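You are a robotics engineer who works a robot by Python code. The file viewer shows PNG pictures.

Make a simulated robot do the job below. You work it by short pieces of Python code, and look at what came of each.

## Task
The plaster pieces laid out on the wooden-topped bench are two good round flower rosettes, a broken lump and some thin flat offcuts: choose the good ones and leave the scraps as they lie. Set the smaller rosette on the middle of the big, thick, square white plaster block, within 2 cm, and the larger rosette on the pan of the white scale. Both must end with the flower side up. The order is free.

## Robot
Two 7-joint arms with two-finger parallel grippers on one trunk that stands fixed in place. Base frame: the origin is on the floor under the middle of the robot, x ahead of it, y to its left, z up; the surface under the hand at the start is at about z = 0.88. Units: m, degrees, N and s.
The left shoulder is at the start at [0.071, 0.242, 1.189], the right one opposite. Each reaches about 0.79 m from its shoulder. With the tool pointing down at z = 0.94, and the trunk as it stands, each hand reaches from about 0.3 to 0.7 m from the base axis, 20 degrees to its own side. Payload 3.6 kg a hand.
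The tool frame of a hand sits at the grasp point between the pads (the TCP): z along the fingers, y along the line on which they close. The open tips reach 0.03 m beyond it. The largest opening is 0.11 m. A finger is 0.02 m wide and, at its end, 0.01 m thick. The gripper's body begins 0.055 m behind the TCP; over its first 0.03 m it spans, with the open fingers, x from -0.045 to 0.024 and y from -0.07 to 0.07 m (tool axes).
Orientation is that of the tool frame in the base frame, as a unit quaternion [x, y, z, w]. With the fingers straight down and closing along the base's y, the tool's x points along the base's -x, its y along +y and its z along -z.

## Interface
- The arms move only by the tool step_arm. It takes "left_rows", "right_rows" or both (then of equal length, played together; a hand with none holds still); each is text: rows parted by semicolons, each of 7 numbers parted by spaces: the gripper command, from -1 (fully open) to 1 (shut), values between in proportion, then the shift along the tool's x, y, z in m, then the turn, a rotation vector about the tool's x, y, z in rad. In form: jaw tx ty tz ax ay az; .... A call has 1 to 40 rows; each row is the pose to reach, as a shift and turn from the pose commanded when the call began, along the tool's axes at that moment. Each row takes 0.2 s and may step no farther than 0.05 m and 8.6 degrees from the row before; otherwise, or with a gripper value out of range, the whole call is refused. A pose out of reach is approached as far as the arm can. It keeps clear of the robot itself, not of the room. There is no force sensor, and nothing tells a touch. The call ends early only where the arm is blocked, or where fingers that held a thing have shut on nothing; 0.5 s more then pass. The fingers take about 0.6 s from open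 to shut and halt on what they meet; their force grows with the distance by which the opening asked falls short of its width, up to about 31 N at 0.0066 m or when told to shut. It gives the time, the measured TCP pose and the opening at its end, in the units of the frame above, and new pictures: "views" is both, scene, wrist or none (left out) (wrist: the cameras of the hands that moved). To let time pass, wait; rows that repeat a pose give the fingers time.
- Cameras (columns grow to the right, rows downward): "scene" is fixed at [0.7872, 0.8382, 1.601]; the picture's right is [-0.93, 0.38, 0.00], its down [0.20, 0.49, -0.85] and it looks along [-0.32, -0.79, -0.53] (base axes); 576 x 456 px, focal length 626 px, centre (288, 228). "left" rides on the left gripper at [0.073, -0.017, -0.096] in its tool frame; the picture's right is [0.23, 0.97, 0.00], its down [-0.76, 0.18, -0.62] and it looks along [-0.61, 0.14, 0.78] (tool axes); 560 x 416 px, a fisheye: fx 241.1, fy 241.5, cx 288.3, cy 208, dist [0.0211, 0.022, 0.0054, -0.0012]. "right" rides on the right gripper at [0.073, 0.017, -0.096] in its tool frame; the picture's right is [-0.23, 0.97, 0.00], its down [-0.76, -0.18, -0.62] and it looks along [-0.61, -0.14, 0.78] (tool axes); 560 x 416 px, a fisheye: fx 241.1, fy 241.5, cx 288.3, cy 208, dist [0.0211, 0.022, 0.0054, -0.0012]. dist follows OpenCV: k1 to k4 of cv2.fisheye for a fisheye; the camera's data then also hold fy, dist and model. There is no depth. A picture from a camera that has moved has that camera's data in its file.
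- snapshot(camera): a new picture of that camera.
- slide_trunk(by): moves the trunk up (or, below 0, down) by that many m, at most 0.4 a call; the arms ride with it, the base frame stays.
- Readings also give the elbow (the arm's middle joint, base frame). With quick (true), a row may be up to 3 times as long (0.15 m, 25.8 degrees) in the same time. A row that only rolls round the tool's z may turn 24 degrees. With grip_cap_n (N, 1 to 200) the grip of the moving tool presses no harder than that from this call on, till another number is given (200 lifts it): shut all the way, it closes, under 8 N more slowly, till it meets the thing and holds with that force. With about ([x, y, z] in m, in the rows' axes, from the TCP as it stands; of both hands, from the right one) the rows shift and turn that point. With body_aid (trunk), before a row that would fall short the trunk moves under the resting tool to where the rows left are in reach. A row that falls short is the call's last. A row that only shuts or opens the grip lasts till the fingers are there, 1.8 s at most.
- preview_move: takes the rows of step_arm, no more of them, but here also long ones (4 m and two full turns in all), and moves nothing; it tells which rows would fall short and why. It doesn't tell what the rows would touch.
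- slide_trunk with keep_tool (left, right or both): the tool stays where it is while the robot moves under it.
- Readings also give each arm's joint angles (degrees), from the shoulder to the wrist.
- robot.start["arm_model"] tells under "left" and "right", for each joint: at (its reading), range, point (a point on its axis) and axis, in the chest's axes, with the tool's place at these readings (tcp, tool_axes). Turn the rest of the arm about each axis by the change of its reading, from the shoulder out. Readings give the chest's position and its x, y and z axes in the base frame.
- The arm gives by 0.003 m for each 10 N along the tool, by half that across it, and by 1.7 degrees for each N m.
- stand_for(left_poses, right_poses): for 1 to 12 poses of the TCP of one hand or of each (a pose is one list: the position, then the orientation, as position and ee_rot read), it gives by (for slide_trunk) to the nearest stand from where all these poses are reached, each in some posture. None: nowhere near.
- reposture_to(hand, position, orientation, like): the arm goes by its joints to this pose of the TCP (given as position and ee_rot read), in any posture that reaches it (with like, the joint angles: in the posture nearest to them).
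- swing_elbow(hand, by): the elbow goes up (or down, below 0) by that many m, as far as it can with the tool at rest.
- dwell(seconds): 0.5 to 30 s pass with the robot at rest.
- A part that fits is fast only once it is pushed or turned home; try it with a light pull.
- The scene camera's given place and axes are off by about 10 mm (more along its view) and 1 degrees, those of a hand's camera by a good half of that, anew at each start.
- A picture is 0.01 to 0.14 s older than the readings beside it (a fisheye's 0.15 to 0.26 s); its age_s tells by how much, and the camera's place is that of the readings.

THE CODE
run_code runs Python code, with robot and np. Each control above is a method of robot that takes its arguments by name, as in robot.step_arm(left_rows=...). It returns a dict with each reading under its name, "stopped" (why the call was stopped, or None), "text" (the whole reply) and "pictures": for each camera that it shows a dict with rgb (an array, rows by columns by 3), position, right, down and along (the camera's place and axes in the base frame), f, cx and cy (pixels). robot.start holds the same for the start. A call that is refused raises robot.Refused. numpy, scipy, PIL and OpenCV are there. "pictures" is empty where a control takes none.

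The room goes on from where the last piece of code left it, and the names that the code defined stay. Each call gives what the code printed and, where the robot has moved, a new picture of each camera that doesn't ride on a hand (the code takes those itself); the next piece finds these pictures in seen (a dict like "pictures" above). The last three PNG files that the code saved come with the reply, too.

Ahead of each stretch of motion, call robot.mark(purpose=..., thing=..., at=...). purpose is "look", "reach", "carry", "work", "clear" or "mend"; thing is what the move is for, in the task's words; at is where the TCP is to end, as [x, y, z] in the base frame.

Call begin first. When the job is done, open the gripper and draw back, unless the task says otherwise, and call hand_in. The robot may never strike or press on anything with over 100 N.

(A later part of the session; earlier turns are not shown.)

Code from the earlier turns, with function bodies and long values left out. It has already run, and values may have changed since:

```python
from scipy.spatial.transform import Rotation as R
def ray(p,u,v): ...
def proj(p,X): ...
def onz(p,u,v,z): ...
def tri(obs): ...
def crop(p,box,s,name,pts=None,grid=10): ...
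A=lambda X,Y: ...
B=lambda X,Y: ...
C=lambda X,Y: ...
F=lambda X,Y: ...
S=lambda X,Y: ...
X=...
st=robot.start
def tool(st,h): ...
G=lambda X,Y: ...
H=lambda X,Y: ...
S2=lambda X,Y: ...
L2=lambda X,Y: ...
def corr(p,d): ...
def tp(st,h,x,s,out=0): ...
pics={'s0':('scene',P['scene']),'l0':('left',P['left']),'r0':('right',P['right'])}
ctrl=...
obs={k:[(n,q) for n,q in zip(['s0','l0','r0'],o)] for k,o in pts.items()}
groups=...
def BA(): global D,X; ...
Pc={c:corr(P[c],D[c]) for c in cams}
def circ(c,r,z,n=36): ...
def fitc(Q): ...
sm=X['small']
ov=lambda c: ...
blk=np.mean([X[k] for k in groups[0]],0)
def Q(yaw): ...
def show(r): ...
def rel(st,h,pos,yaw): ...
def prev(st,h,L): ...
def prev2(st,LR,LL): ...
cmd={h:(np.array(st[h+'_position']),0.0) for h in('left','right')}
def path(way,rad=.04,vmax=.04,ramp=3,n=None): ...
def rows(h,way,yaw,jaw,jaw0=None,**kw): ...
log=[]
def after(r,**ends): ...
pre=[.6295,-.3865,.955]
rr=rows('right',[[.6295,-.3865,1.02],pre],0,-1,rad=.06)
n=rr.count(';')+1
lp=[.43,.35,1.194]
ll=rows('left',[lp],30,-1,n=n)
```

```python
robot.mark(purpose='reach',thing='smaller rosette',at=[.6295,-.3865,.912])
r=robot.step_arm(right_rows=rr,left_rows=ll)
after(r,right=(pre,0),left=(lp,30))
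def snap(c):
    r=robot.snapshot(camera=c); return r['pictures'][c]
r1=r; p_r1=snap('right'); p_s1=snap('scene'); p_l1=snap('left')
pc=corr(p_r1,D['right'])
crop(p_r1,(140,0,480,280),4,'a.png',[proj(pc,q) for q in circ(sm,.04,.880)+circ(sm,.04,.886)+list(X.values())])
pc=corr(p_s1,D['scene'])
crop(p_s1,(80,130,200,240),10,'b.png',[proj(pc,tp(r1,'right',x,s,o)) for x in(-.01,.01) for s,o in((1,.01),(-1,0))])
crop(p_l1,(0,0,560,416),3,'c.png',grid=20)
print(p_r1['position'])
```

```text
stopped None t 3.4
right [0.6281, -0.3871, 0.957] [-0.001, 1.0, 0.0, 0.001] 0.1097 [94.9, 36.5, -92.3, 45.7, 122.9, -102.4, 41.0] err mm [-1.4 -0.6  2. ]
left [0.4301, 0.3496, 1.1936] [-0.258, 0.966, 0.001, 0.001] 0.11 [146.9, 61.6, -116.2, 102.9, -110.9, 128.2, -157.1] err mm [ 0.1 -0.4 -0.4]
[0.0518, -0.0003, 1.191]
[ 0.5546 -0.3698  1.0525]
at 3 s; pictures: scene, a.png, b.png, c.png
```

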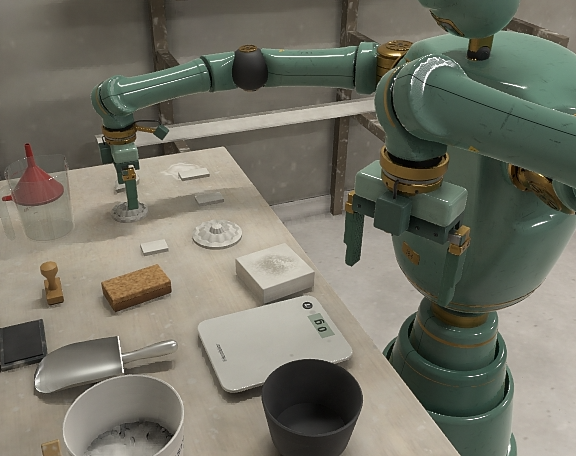

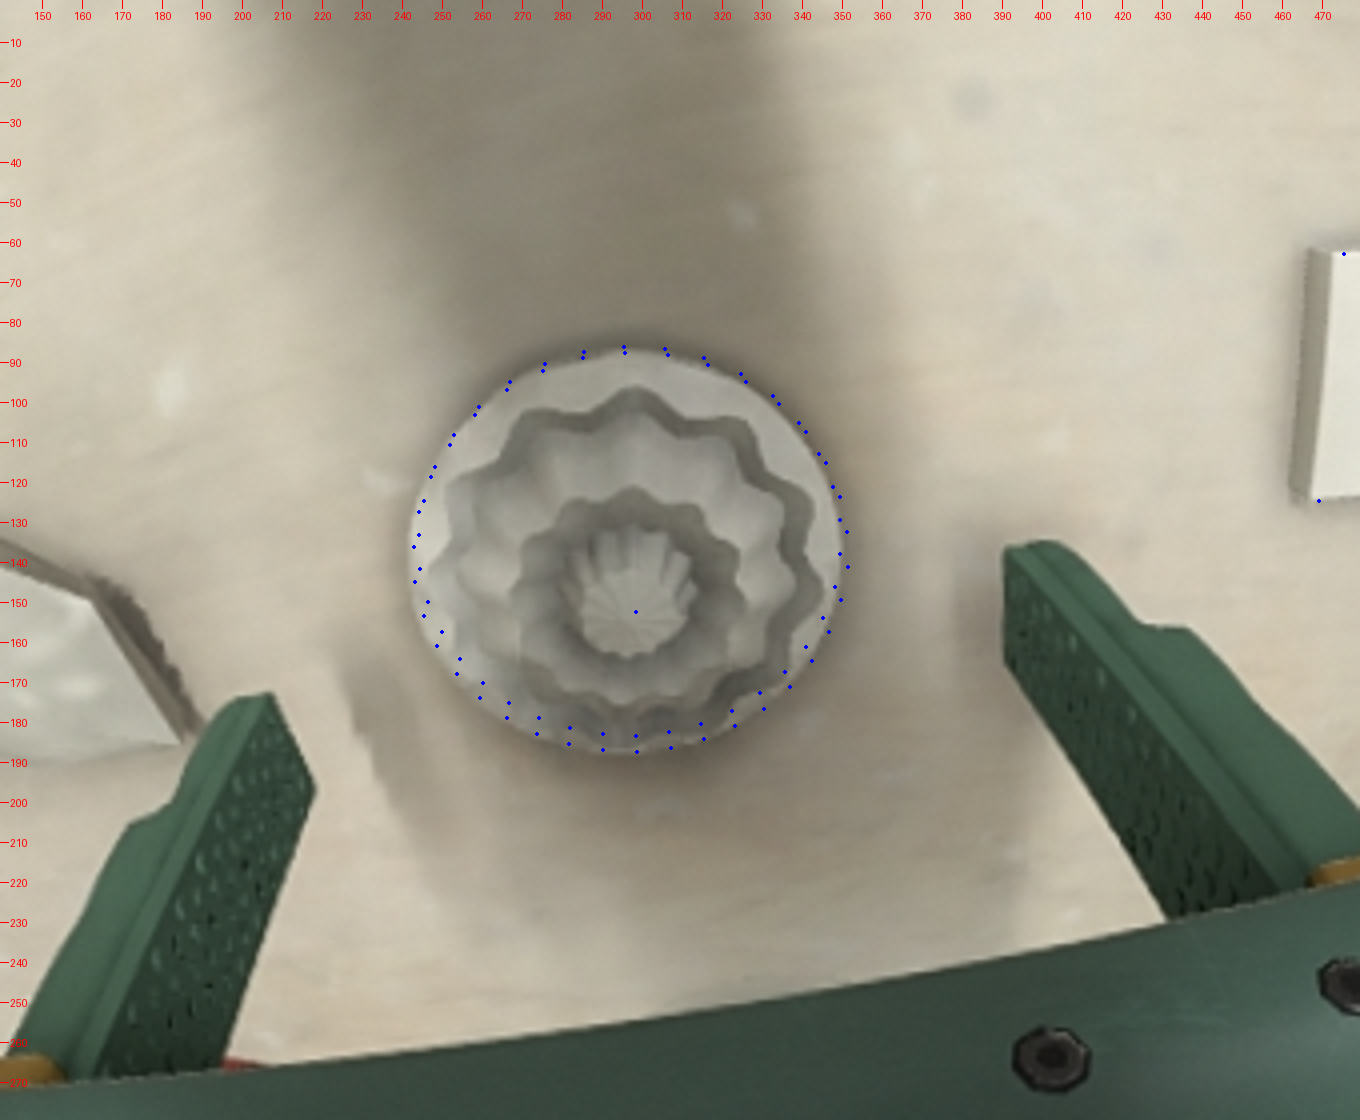

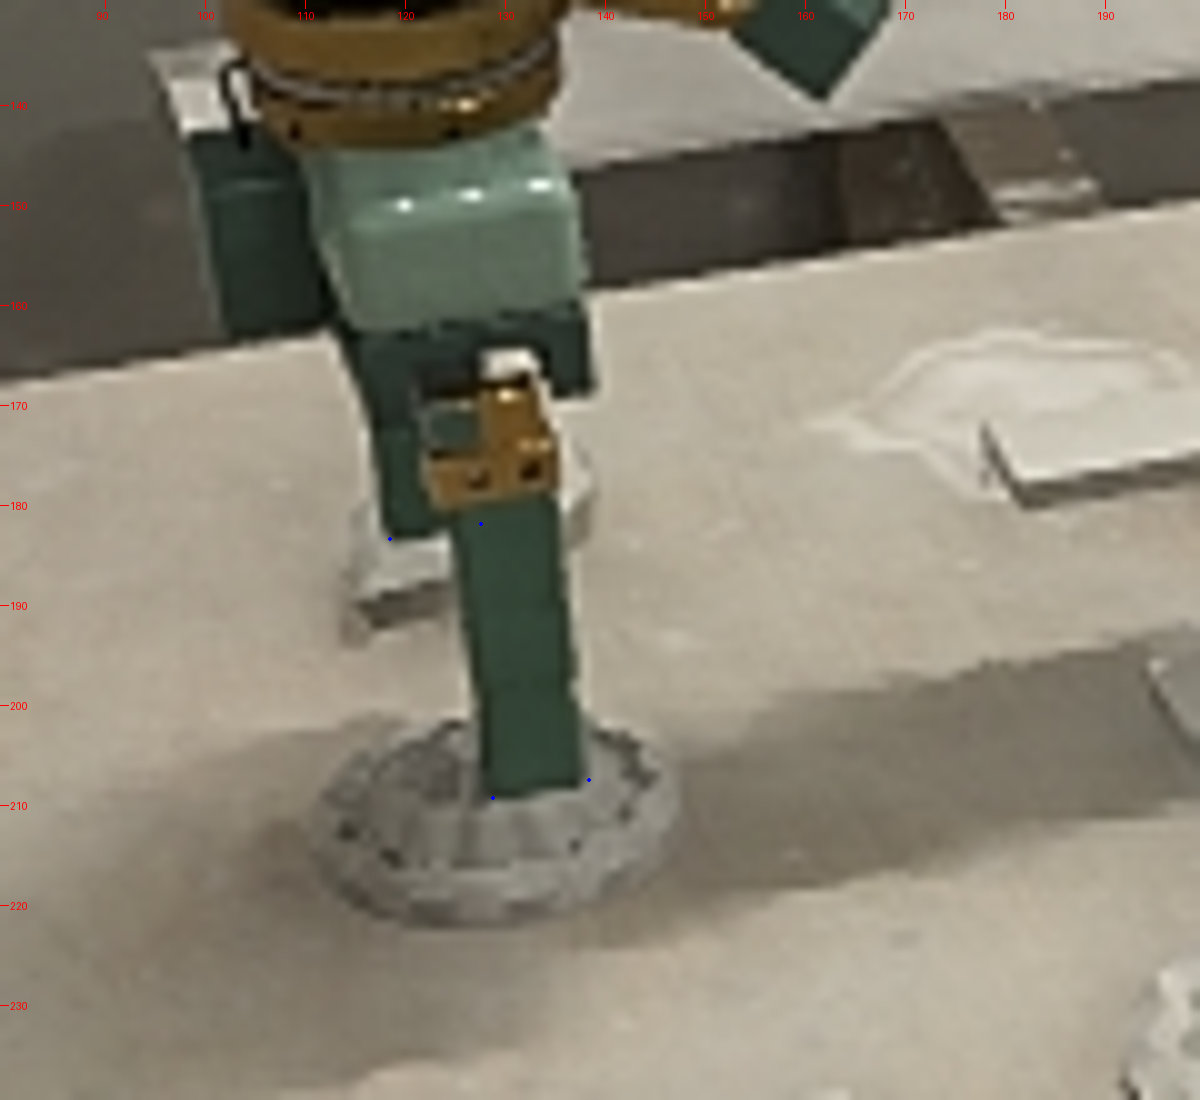

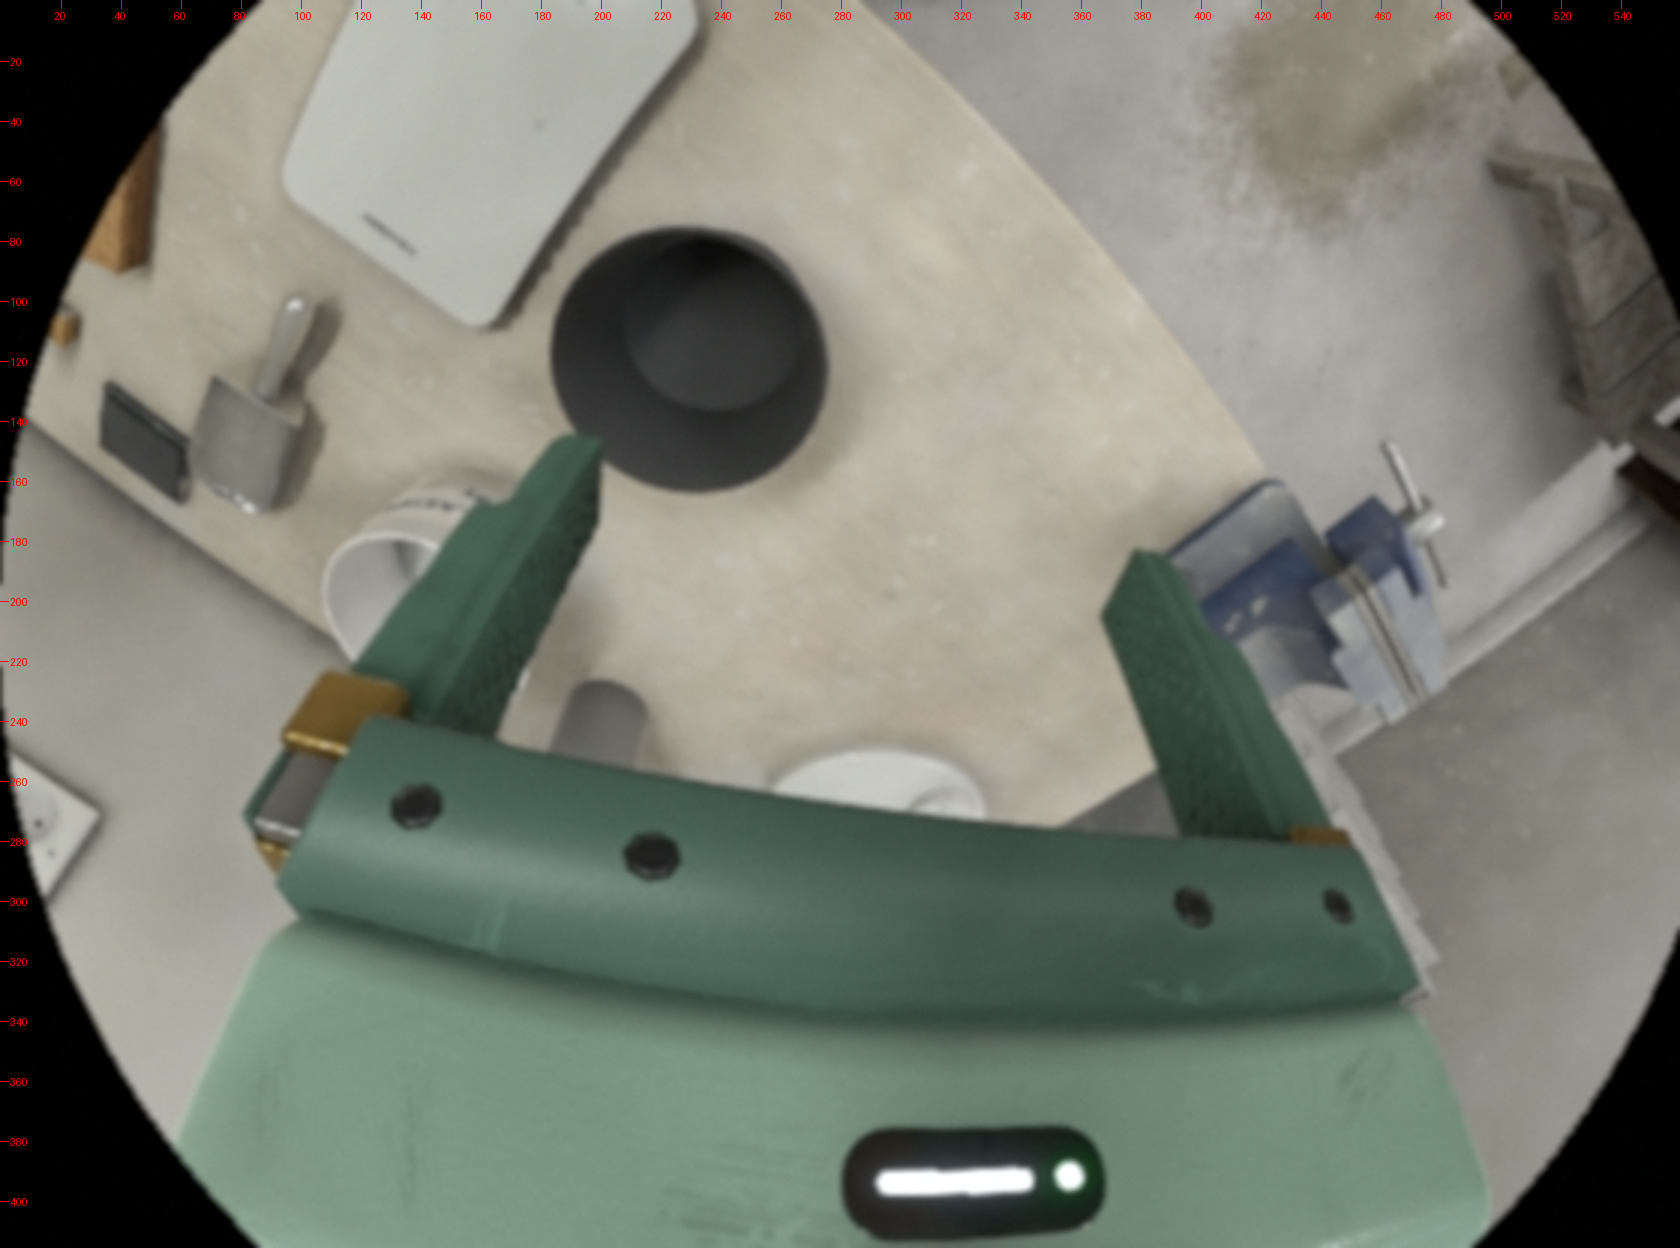

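```python
R1=lambda X,Y:(140+X/4-.5,Y/4-.5)
S1=lambda X,Y:(80+X/10-.5,130+Y/10-.5)
pics['r1']=('right',p_r1); pics['l1']=('left',p_l1)
ctrl+=[('s0',tp(r1,'right',-.01,1,.01),S1(490,799)),('s0',tp(r1,'right',.01,1,.01),S1(586,784)),('s0',tp(r1,'right',-.01,-1),S1(388,542))]
obs['small'].append(('r1',R1(632,617)))
obs['B_nr'].append(('r1',R1(1333,252))); obs['B_fr'].append(('r1',R1(1309,500)))
obs['t1']=[('r1',R1(972,100)),('r0',H(1003,200))]
obs['t2']=[('r1',R1(742,216)),('r0',H(882,264))]
obs['t3']=[('r1',R1(168,390)),('r0',H(569,334))]
obs['spot'].append(('l1',S(539,124))); obs['logo'].append(('l1',S(388,235)))
BA()
pc=corr(p_r1,D['right'])
for z in (.885,.887): print(fitc([onz(pc,*R1(*q),z) for q in [(630,349),(410,548),(843,560),(620,753),(470,410),(780,410),(470,693),(780,690)]]))
print(onz(pc,*R1(1289,497),.88),onz(pc,*R1(1309,248),.88))
```

```text
rms 0.49309736834013923 max 1.8053347748579185
scene [ 5.6 -6.2  6.5] [-0.48  1.25 -0.54]
left [-0.5 -1.4  1.4] [-0.51  0.2   0.16]
right [-7.2  3.5  5.9] [-0.24  0.28 -0.32]
bl_nr [ 0.3753 -0.1101  0.9128] [0.8 0.8 0.9]
bl_nl [ 0.3607 -0.0024  0.9127] [0.8 0.8 0.9]
bl_fl [0.4679 0.0127 0.9128] [0.9 0.9 0.9]
bl_fr [ 0.4829 -0.0951  0.9128] [0.8 0.8 0.9]
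big [ 0.4772 -0.2334  0.9034] [0.8 0.8 1.2]
small [ 0.6303 -0.3881  0.9032] [0.8 0.6 1.3]
A_fr [ 0.4803 -0.3974  0.8874] [0.9 1.  1.1]
A_nr [ 0.4211 -0.3969  0.8874] [0.8 1.  1.1]
A_nl [ 0.4207 -0.3622  0.8874] [0.8 0.9 1.1]
A_fl [ 0.4799 -0.3625  0.8873] [0.9 1.  1.1]
B_fr [ 0.6348 -0.2475  0.8871] [0.6 0.7 0.8]
B_nr [ 0.5852 -0.2473  0.8871] [0.5 0.7 0.8]
B_nl [ 0.5855 -0.2132  0.8871] [0.8 1.  0.9]
B_fl [ 0.635  -0.2128  0.8871] [0.9 1.  0.8]
btn [0.405  0.0647 0.8976] [0.9 0.9 0.9]
d1 [0.3932 0.0898 0.8975] [0.9 0.9 0.9]
d2 [0.3929 0.1493 0.8975] [1.  1.  0.9]
d3 [0.4167 0.1497 0.8975] [1.  1.  0.9]
d4 [0.4168 0.09   0.8975] [0.9 0.9 0.9]
spot [0.4785 0.1667 0.8974] [0.8 0.8 0.9]
logo [0.5808 0.1204 0.8975] [1.  0.9 0.9]
corner [ 0.3316 -0.6437  0.88  ] [1.1 3.  3.1]
bl_frb [ 0.4829 -0.0949  0.8777] [0.8 0.9 1.5]
C_fl [ 0.484  -0.4941  0.8864] [1.1 1.4 1.8]
C_nl [ 0.4161 -0.4914  0.8871] [0.9 1.5 2.1]
t1 [ 0.5569 -0.3145  0.8793] [0.5 0.8 2.1]
t2 [ 0.5717 -0.3562  0.8788] [0.6 0.6 2.7]
t3 [ 0.5747 -0.4615  0.8796] [0.7 1.7 3.3]
(array([ 0.6295, -0.3882,  0.0405]), np.float64(0.0005))
(array([ 0.6286, -0.3881,  0.04  ]), np.float64(0.0005))
[ 0.63689797 -0.24747539  0.88      ] [ 0.58543787 -0.24755327  0.88      ]
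at 3 s; pictures: none, as the robot has not moved
```

```python
cmd['right']=(np.array([.6281,-.3869,.9565]),0.)
g1=[.6293,-.388,.9106]
r=robot.step_arm(right_rows=rows('right',[g1],0,-.78,jaw0=-1,n=5),grip_cap_n=22)
after(r,right=(g1,0)); r2=r
p_r2=snap('right'); p_s2=snap('scene'); print(p_r2['position'])
crop(p_r2,(150,60,460,270),5,'a.png')
crop(p_s2,(90,160,180,240),12,'b.png')
```

```text
stopped None t 4.8
right [0.6292, -0.3866, 0.9107] [0.0, 1.0, 0.0, -0.002] 0.0983 [89.8, 34.0, -91.3, 40.7, 119.5, -96.9, 36.2] err mm [-0.1  1.4  0.1]
[0.0518, -0.0003, 1.191]
[ 0.5574 -0.3708  1.0068]
at 5 s; pictures: scene, a.png, b.png
```

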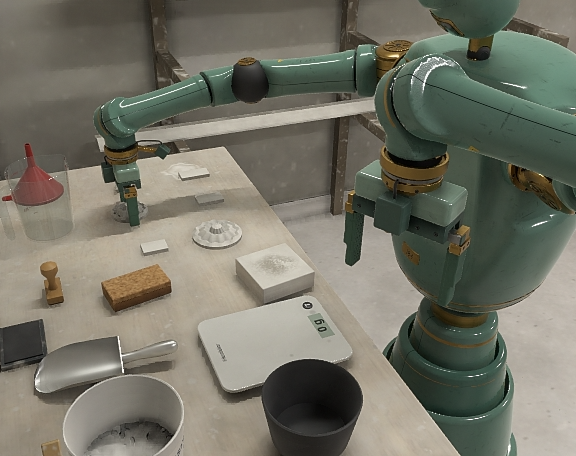

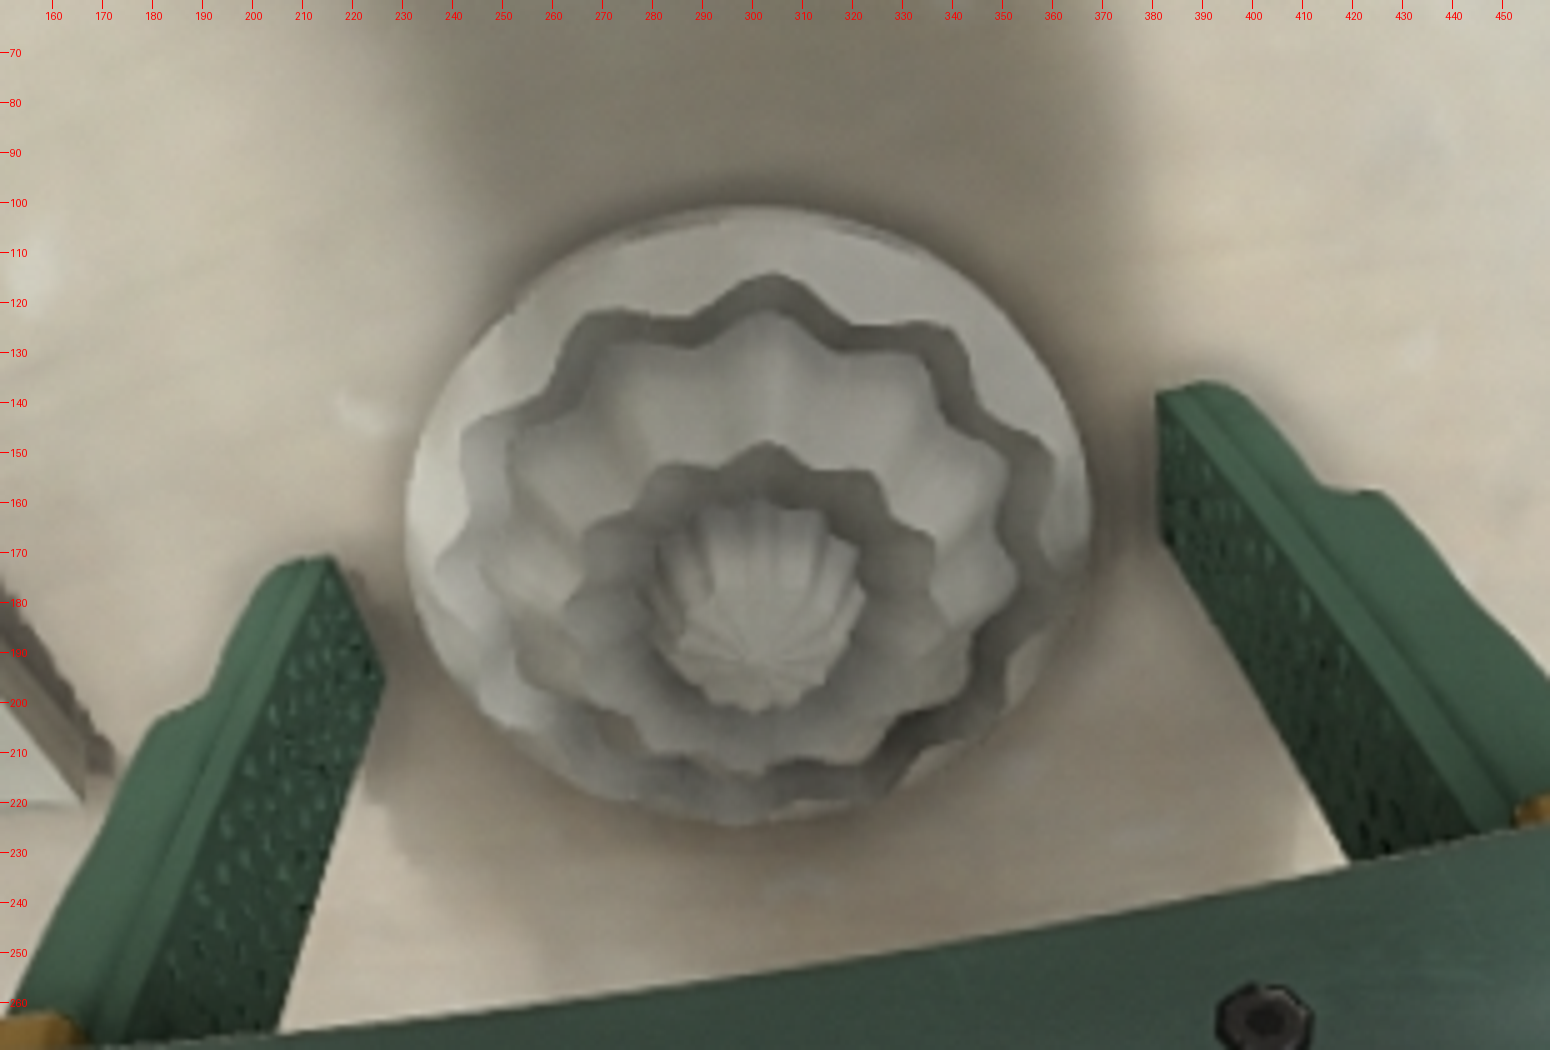

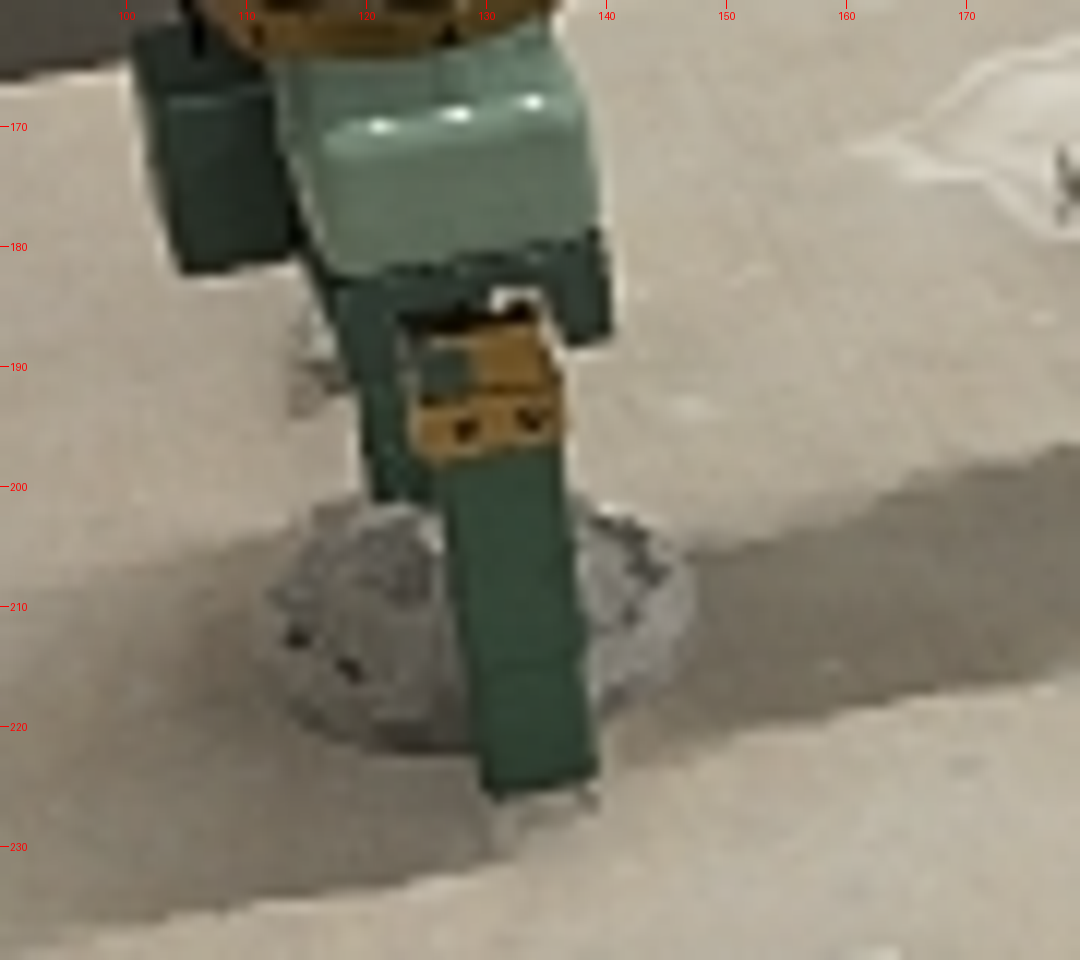

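```python
r=robot.step_arm(right_rows='1 0 0 0 0 0 0')
after(r,right=(g1,0)); r3=r
p_r3=snap('right'); print(p_r3['position'])
crop(p_r3,(150,60,460,270),5,'a.png')
```

```text
stopped None t 6.0
right [0.6292, -0.3867, 0.9106] [0.0, 1.0, -0.001, 0.001] 0.0785 [89.8, 34.2, -91.3, 41.2, 119.2, -96.7, 36.4] err mm [-0.1  1.3  0. ]
[0.0519, -0.0005, 1.191]
[ 0.5569 -0.3705  1.0065]
at 6 s; pictures: scene, a.png
```

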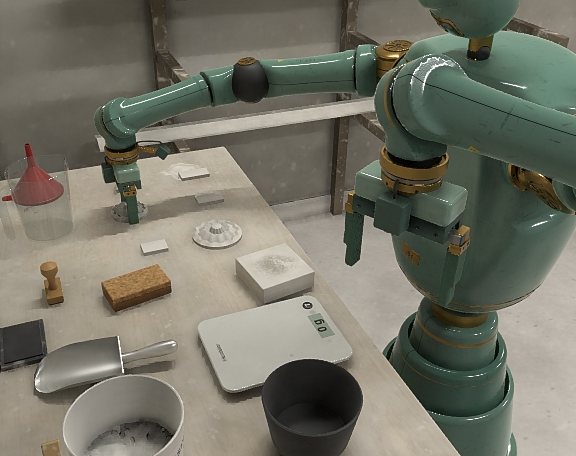

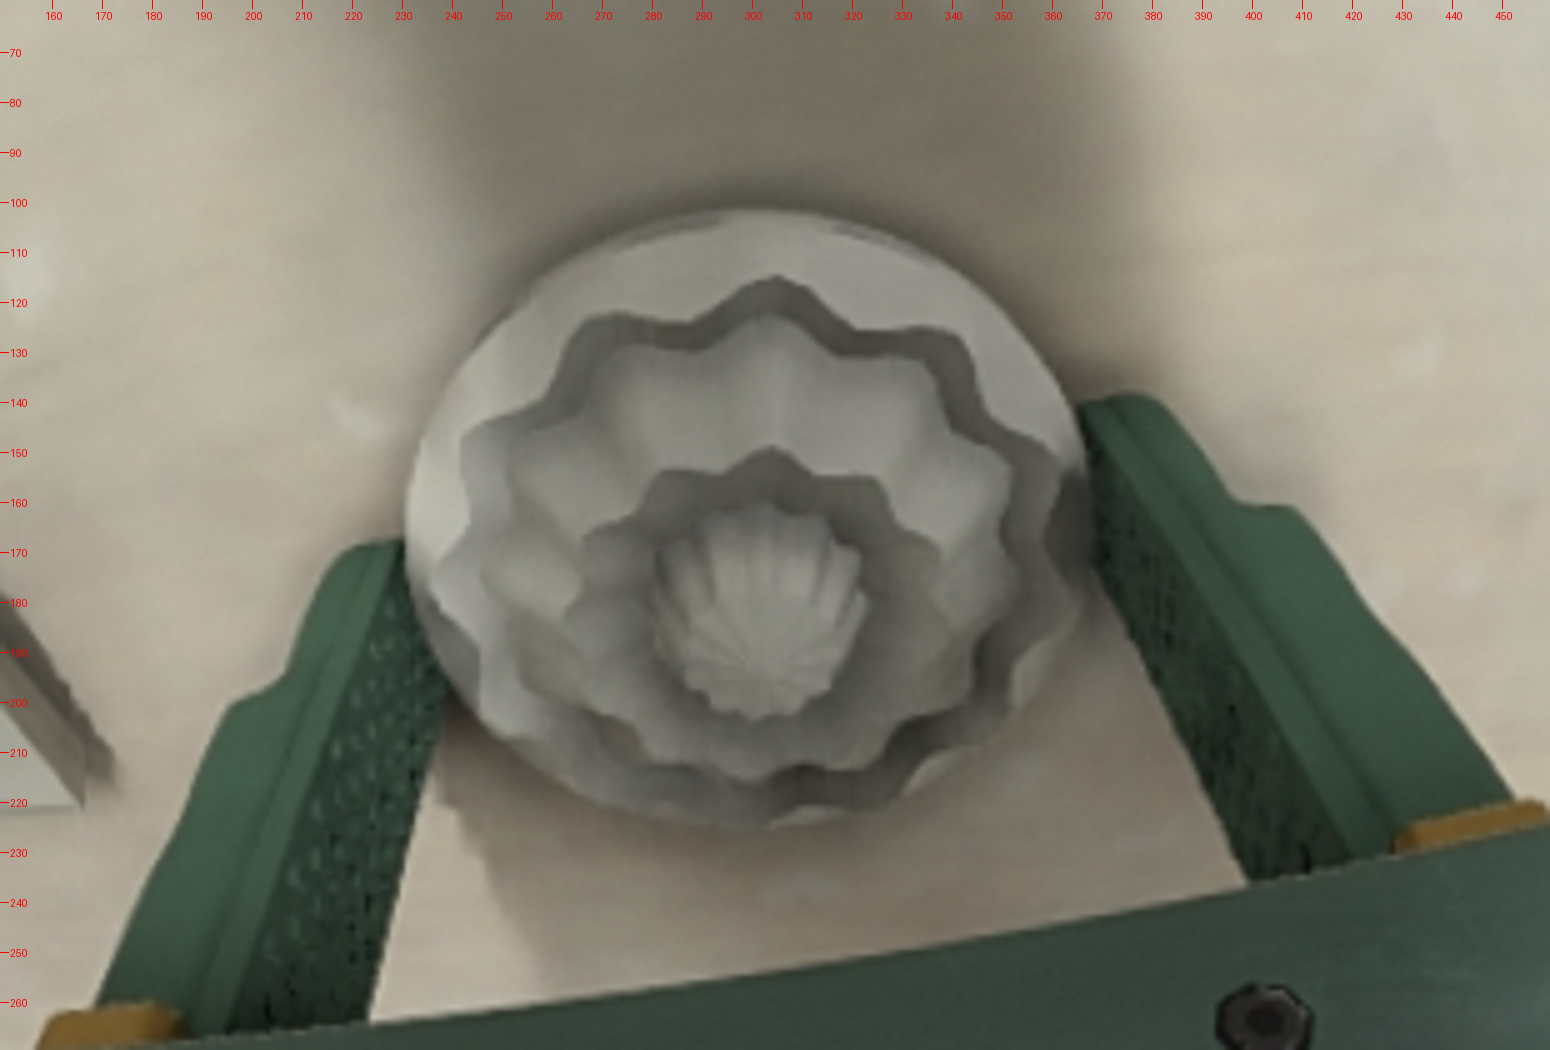

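```python
blk=np.mean([X[k] for k in groups[0]],0); print(blk)
e=[blk[0],blk[1]-.0005,.958]
rr=rows('right',[[g1[0],g1[1],.985],[e[0],e[1],.995],e],20,1,vmax=.035)
pv=robot.preview_move(right_rows=rr); show(pv)
if 'every row' in pv['text']:
    robot.mark(purpose='carry',thing='smaller rosette',at=[float(blk[0]),float(blk[1]),.945])
    r=robot.step_arm(right_rows=rr); after(r,right=(e,20)); r4=r
    p_r4=snap('right'); p_s4=snap('scene'); print(p_r4['position'])
    pc=corr(p_r4,D['right'])
    crop(p_r4,(40,20,460,290),4,'a.png',[proj(pc,q) for q in X.values()])
    crop(p_s4,(220,200,340,310),9,'b.png')
```

```text
[ 0.42168607 -0.04874472  0.91278605]
every row is in reach
stopped stopped in row 7 (right hand): the held thing left the tool; the commanded pose is now the measured one t 8.3
right [0.5741, -0.2972, 0.9867] [-0.061, 0.998, -0.002, 0.0] 0.0346 [100.6, 43.1, -95.7, 77.4, 125.2, -104.4, 60.0] err mm [ 152.4 -248.    28.7]
[0.0533, 0.0016, 1.1903]
[ 0.5    -0.2889  1.0834]
at 9 s; pictures: scene, a.png, b.png
```

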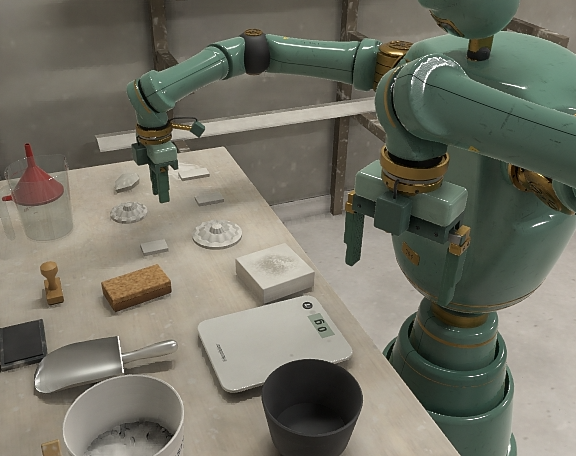

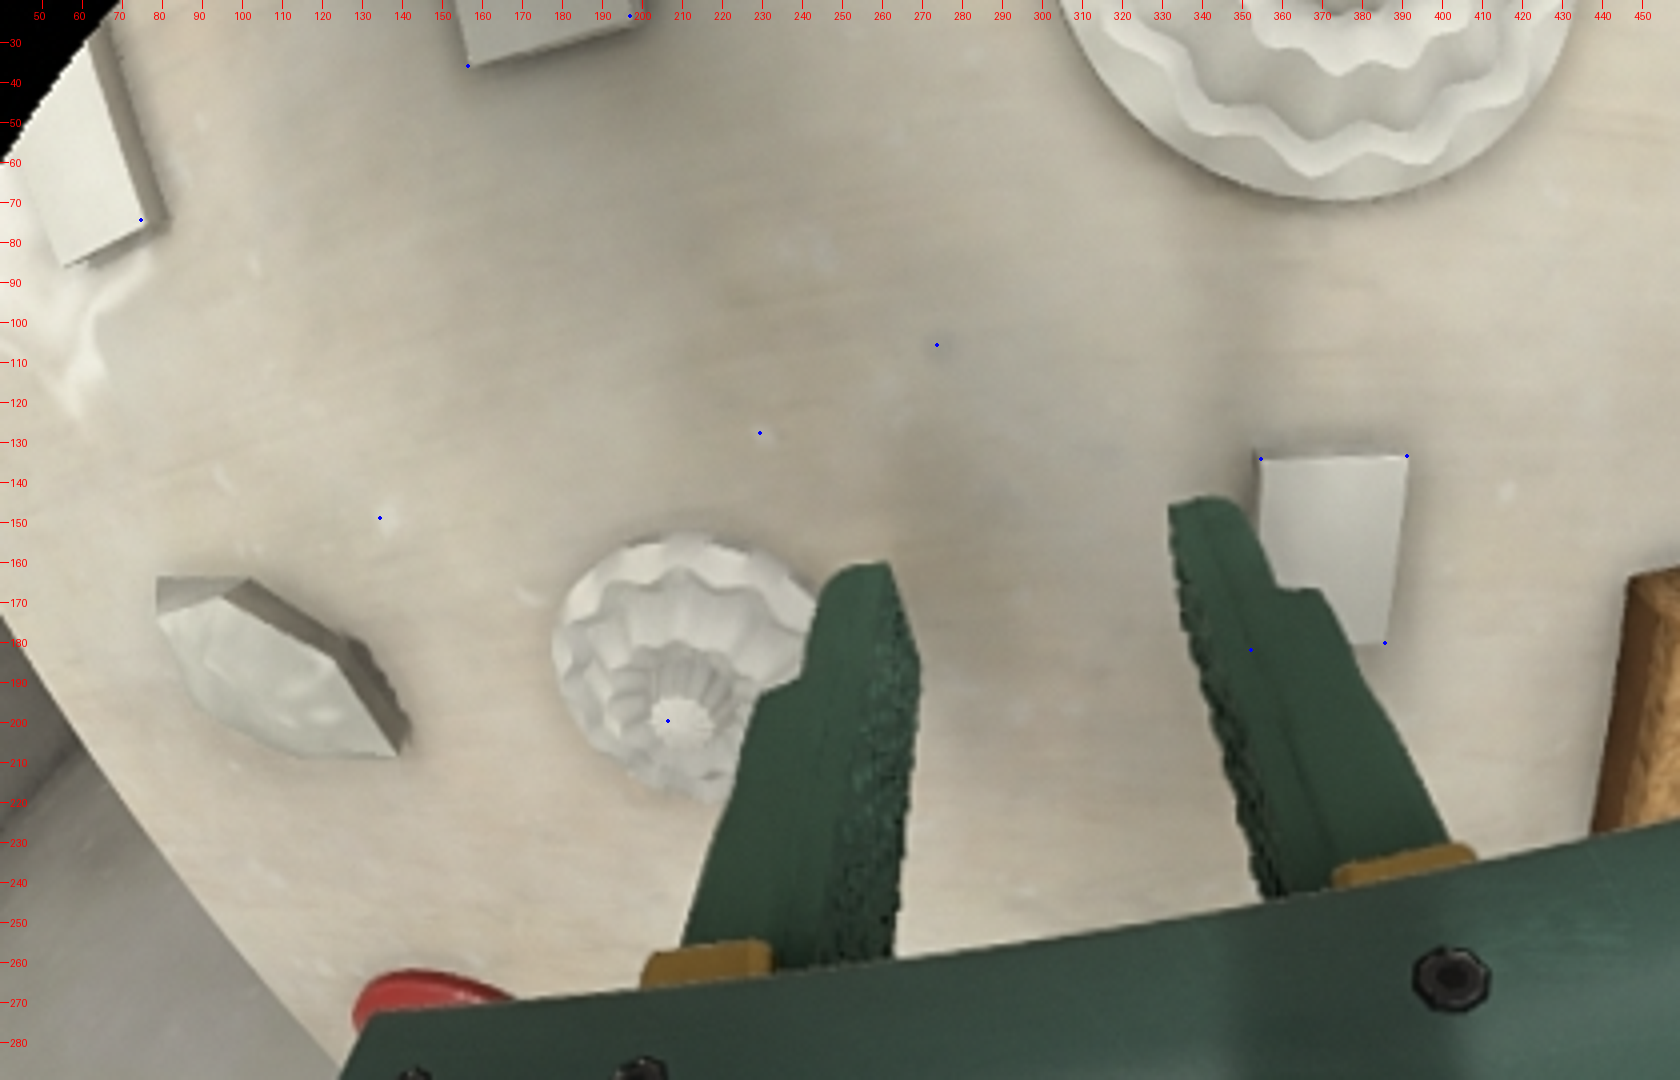

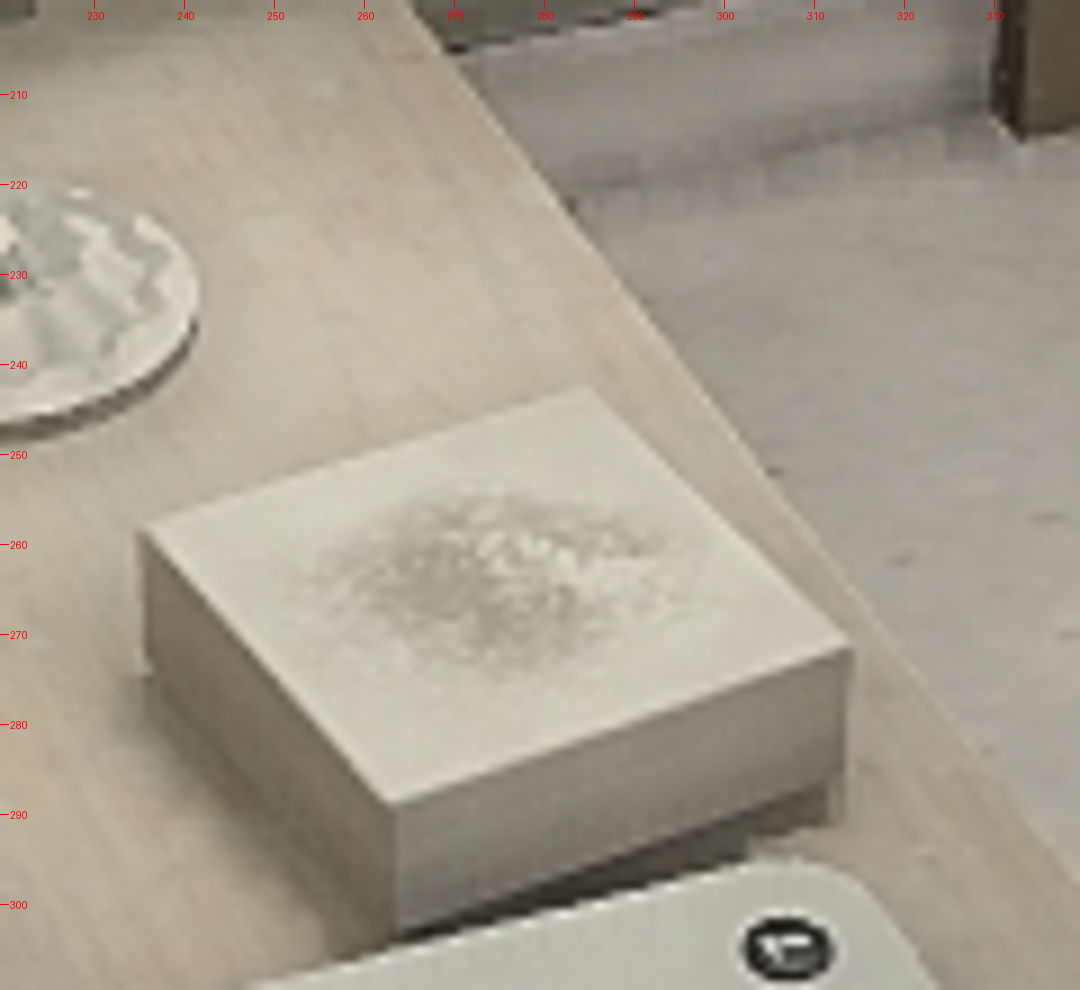

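```python
def enh(p,lo,hi):
    q=dict(p); q['rgb']=np.clip((p['rgb'].astype(float)-lo)/(hi-lo)*255,0,255).astype(np.uint8); return q
crop(enh(p_r2,60,200),(190,150,270,250),12,'a.png')
crop(enh(p_r1,110,220),(190,140,290,250),10,'b.png')
crop(enh(p_r4,100,230),(165,140,260,230),13,'c.png')
print(r4['text'])
```

```text
clock: 8.3
left_position: [0.4302, 0.3495, 1.1937]
left_ee_rot: [-0.258, 0.966, 0.001, 0.001]
left_opening: 0.11
left_joint angles: [147.1, 61.6, -116.2, 102.9, -110.9, 128.3, -157.1]
left_elbow: [0.1952, 0.5059, 1.3098]
right_position: [0.5741, -0.2972, 0.9867]
right_ee_rot: [-0.061, 0.998, -0.002, 0.0]
right_opening: 0.0346
right_joint angles: [100.6, 43.1, -95.7, 77.4, 125.2, -104.4, 60.0]
right_elbow: [0.3192, -0.4339, 1.192]
right joints allow a turn about the tool's z of: [120.0, -260.0]
trunk travel left (down, up): [-0.304, 0.459]
chest position: [0.0533, 0.0016, 1.1903]
chest axes: [[0.9895, 0.0, -0.1446], [0.0, 1.0, 0.0], [0.1446, 0.0, 0.9895]]
stopped in row 7 (right hand): the held thing left the tool; the commanded pose is now the measured one
at 9 s; pictures: a.png, b.png, c.png
```

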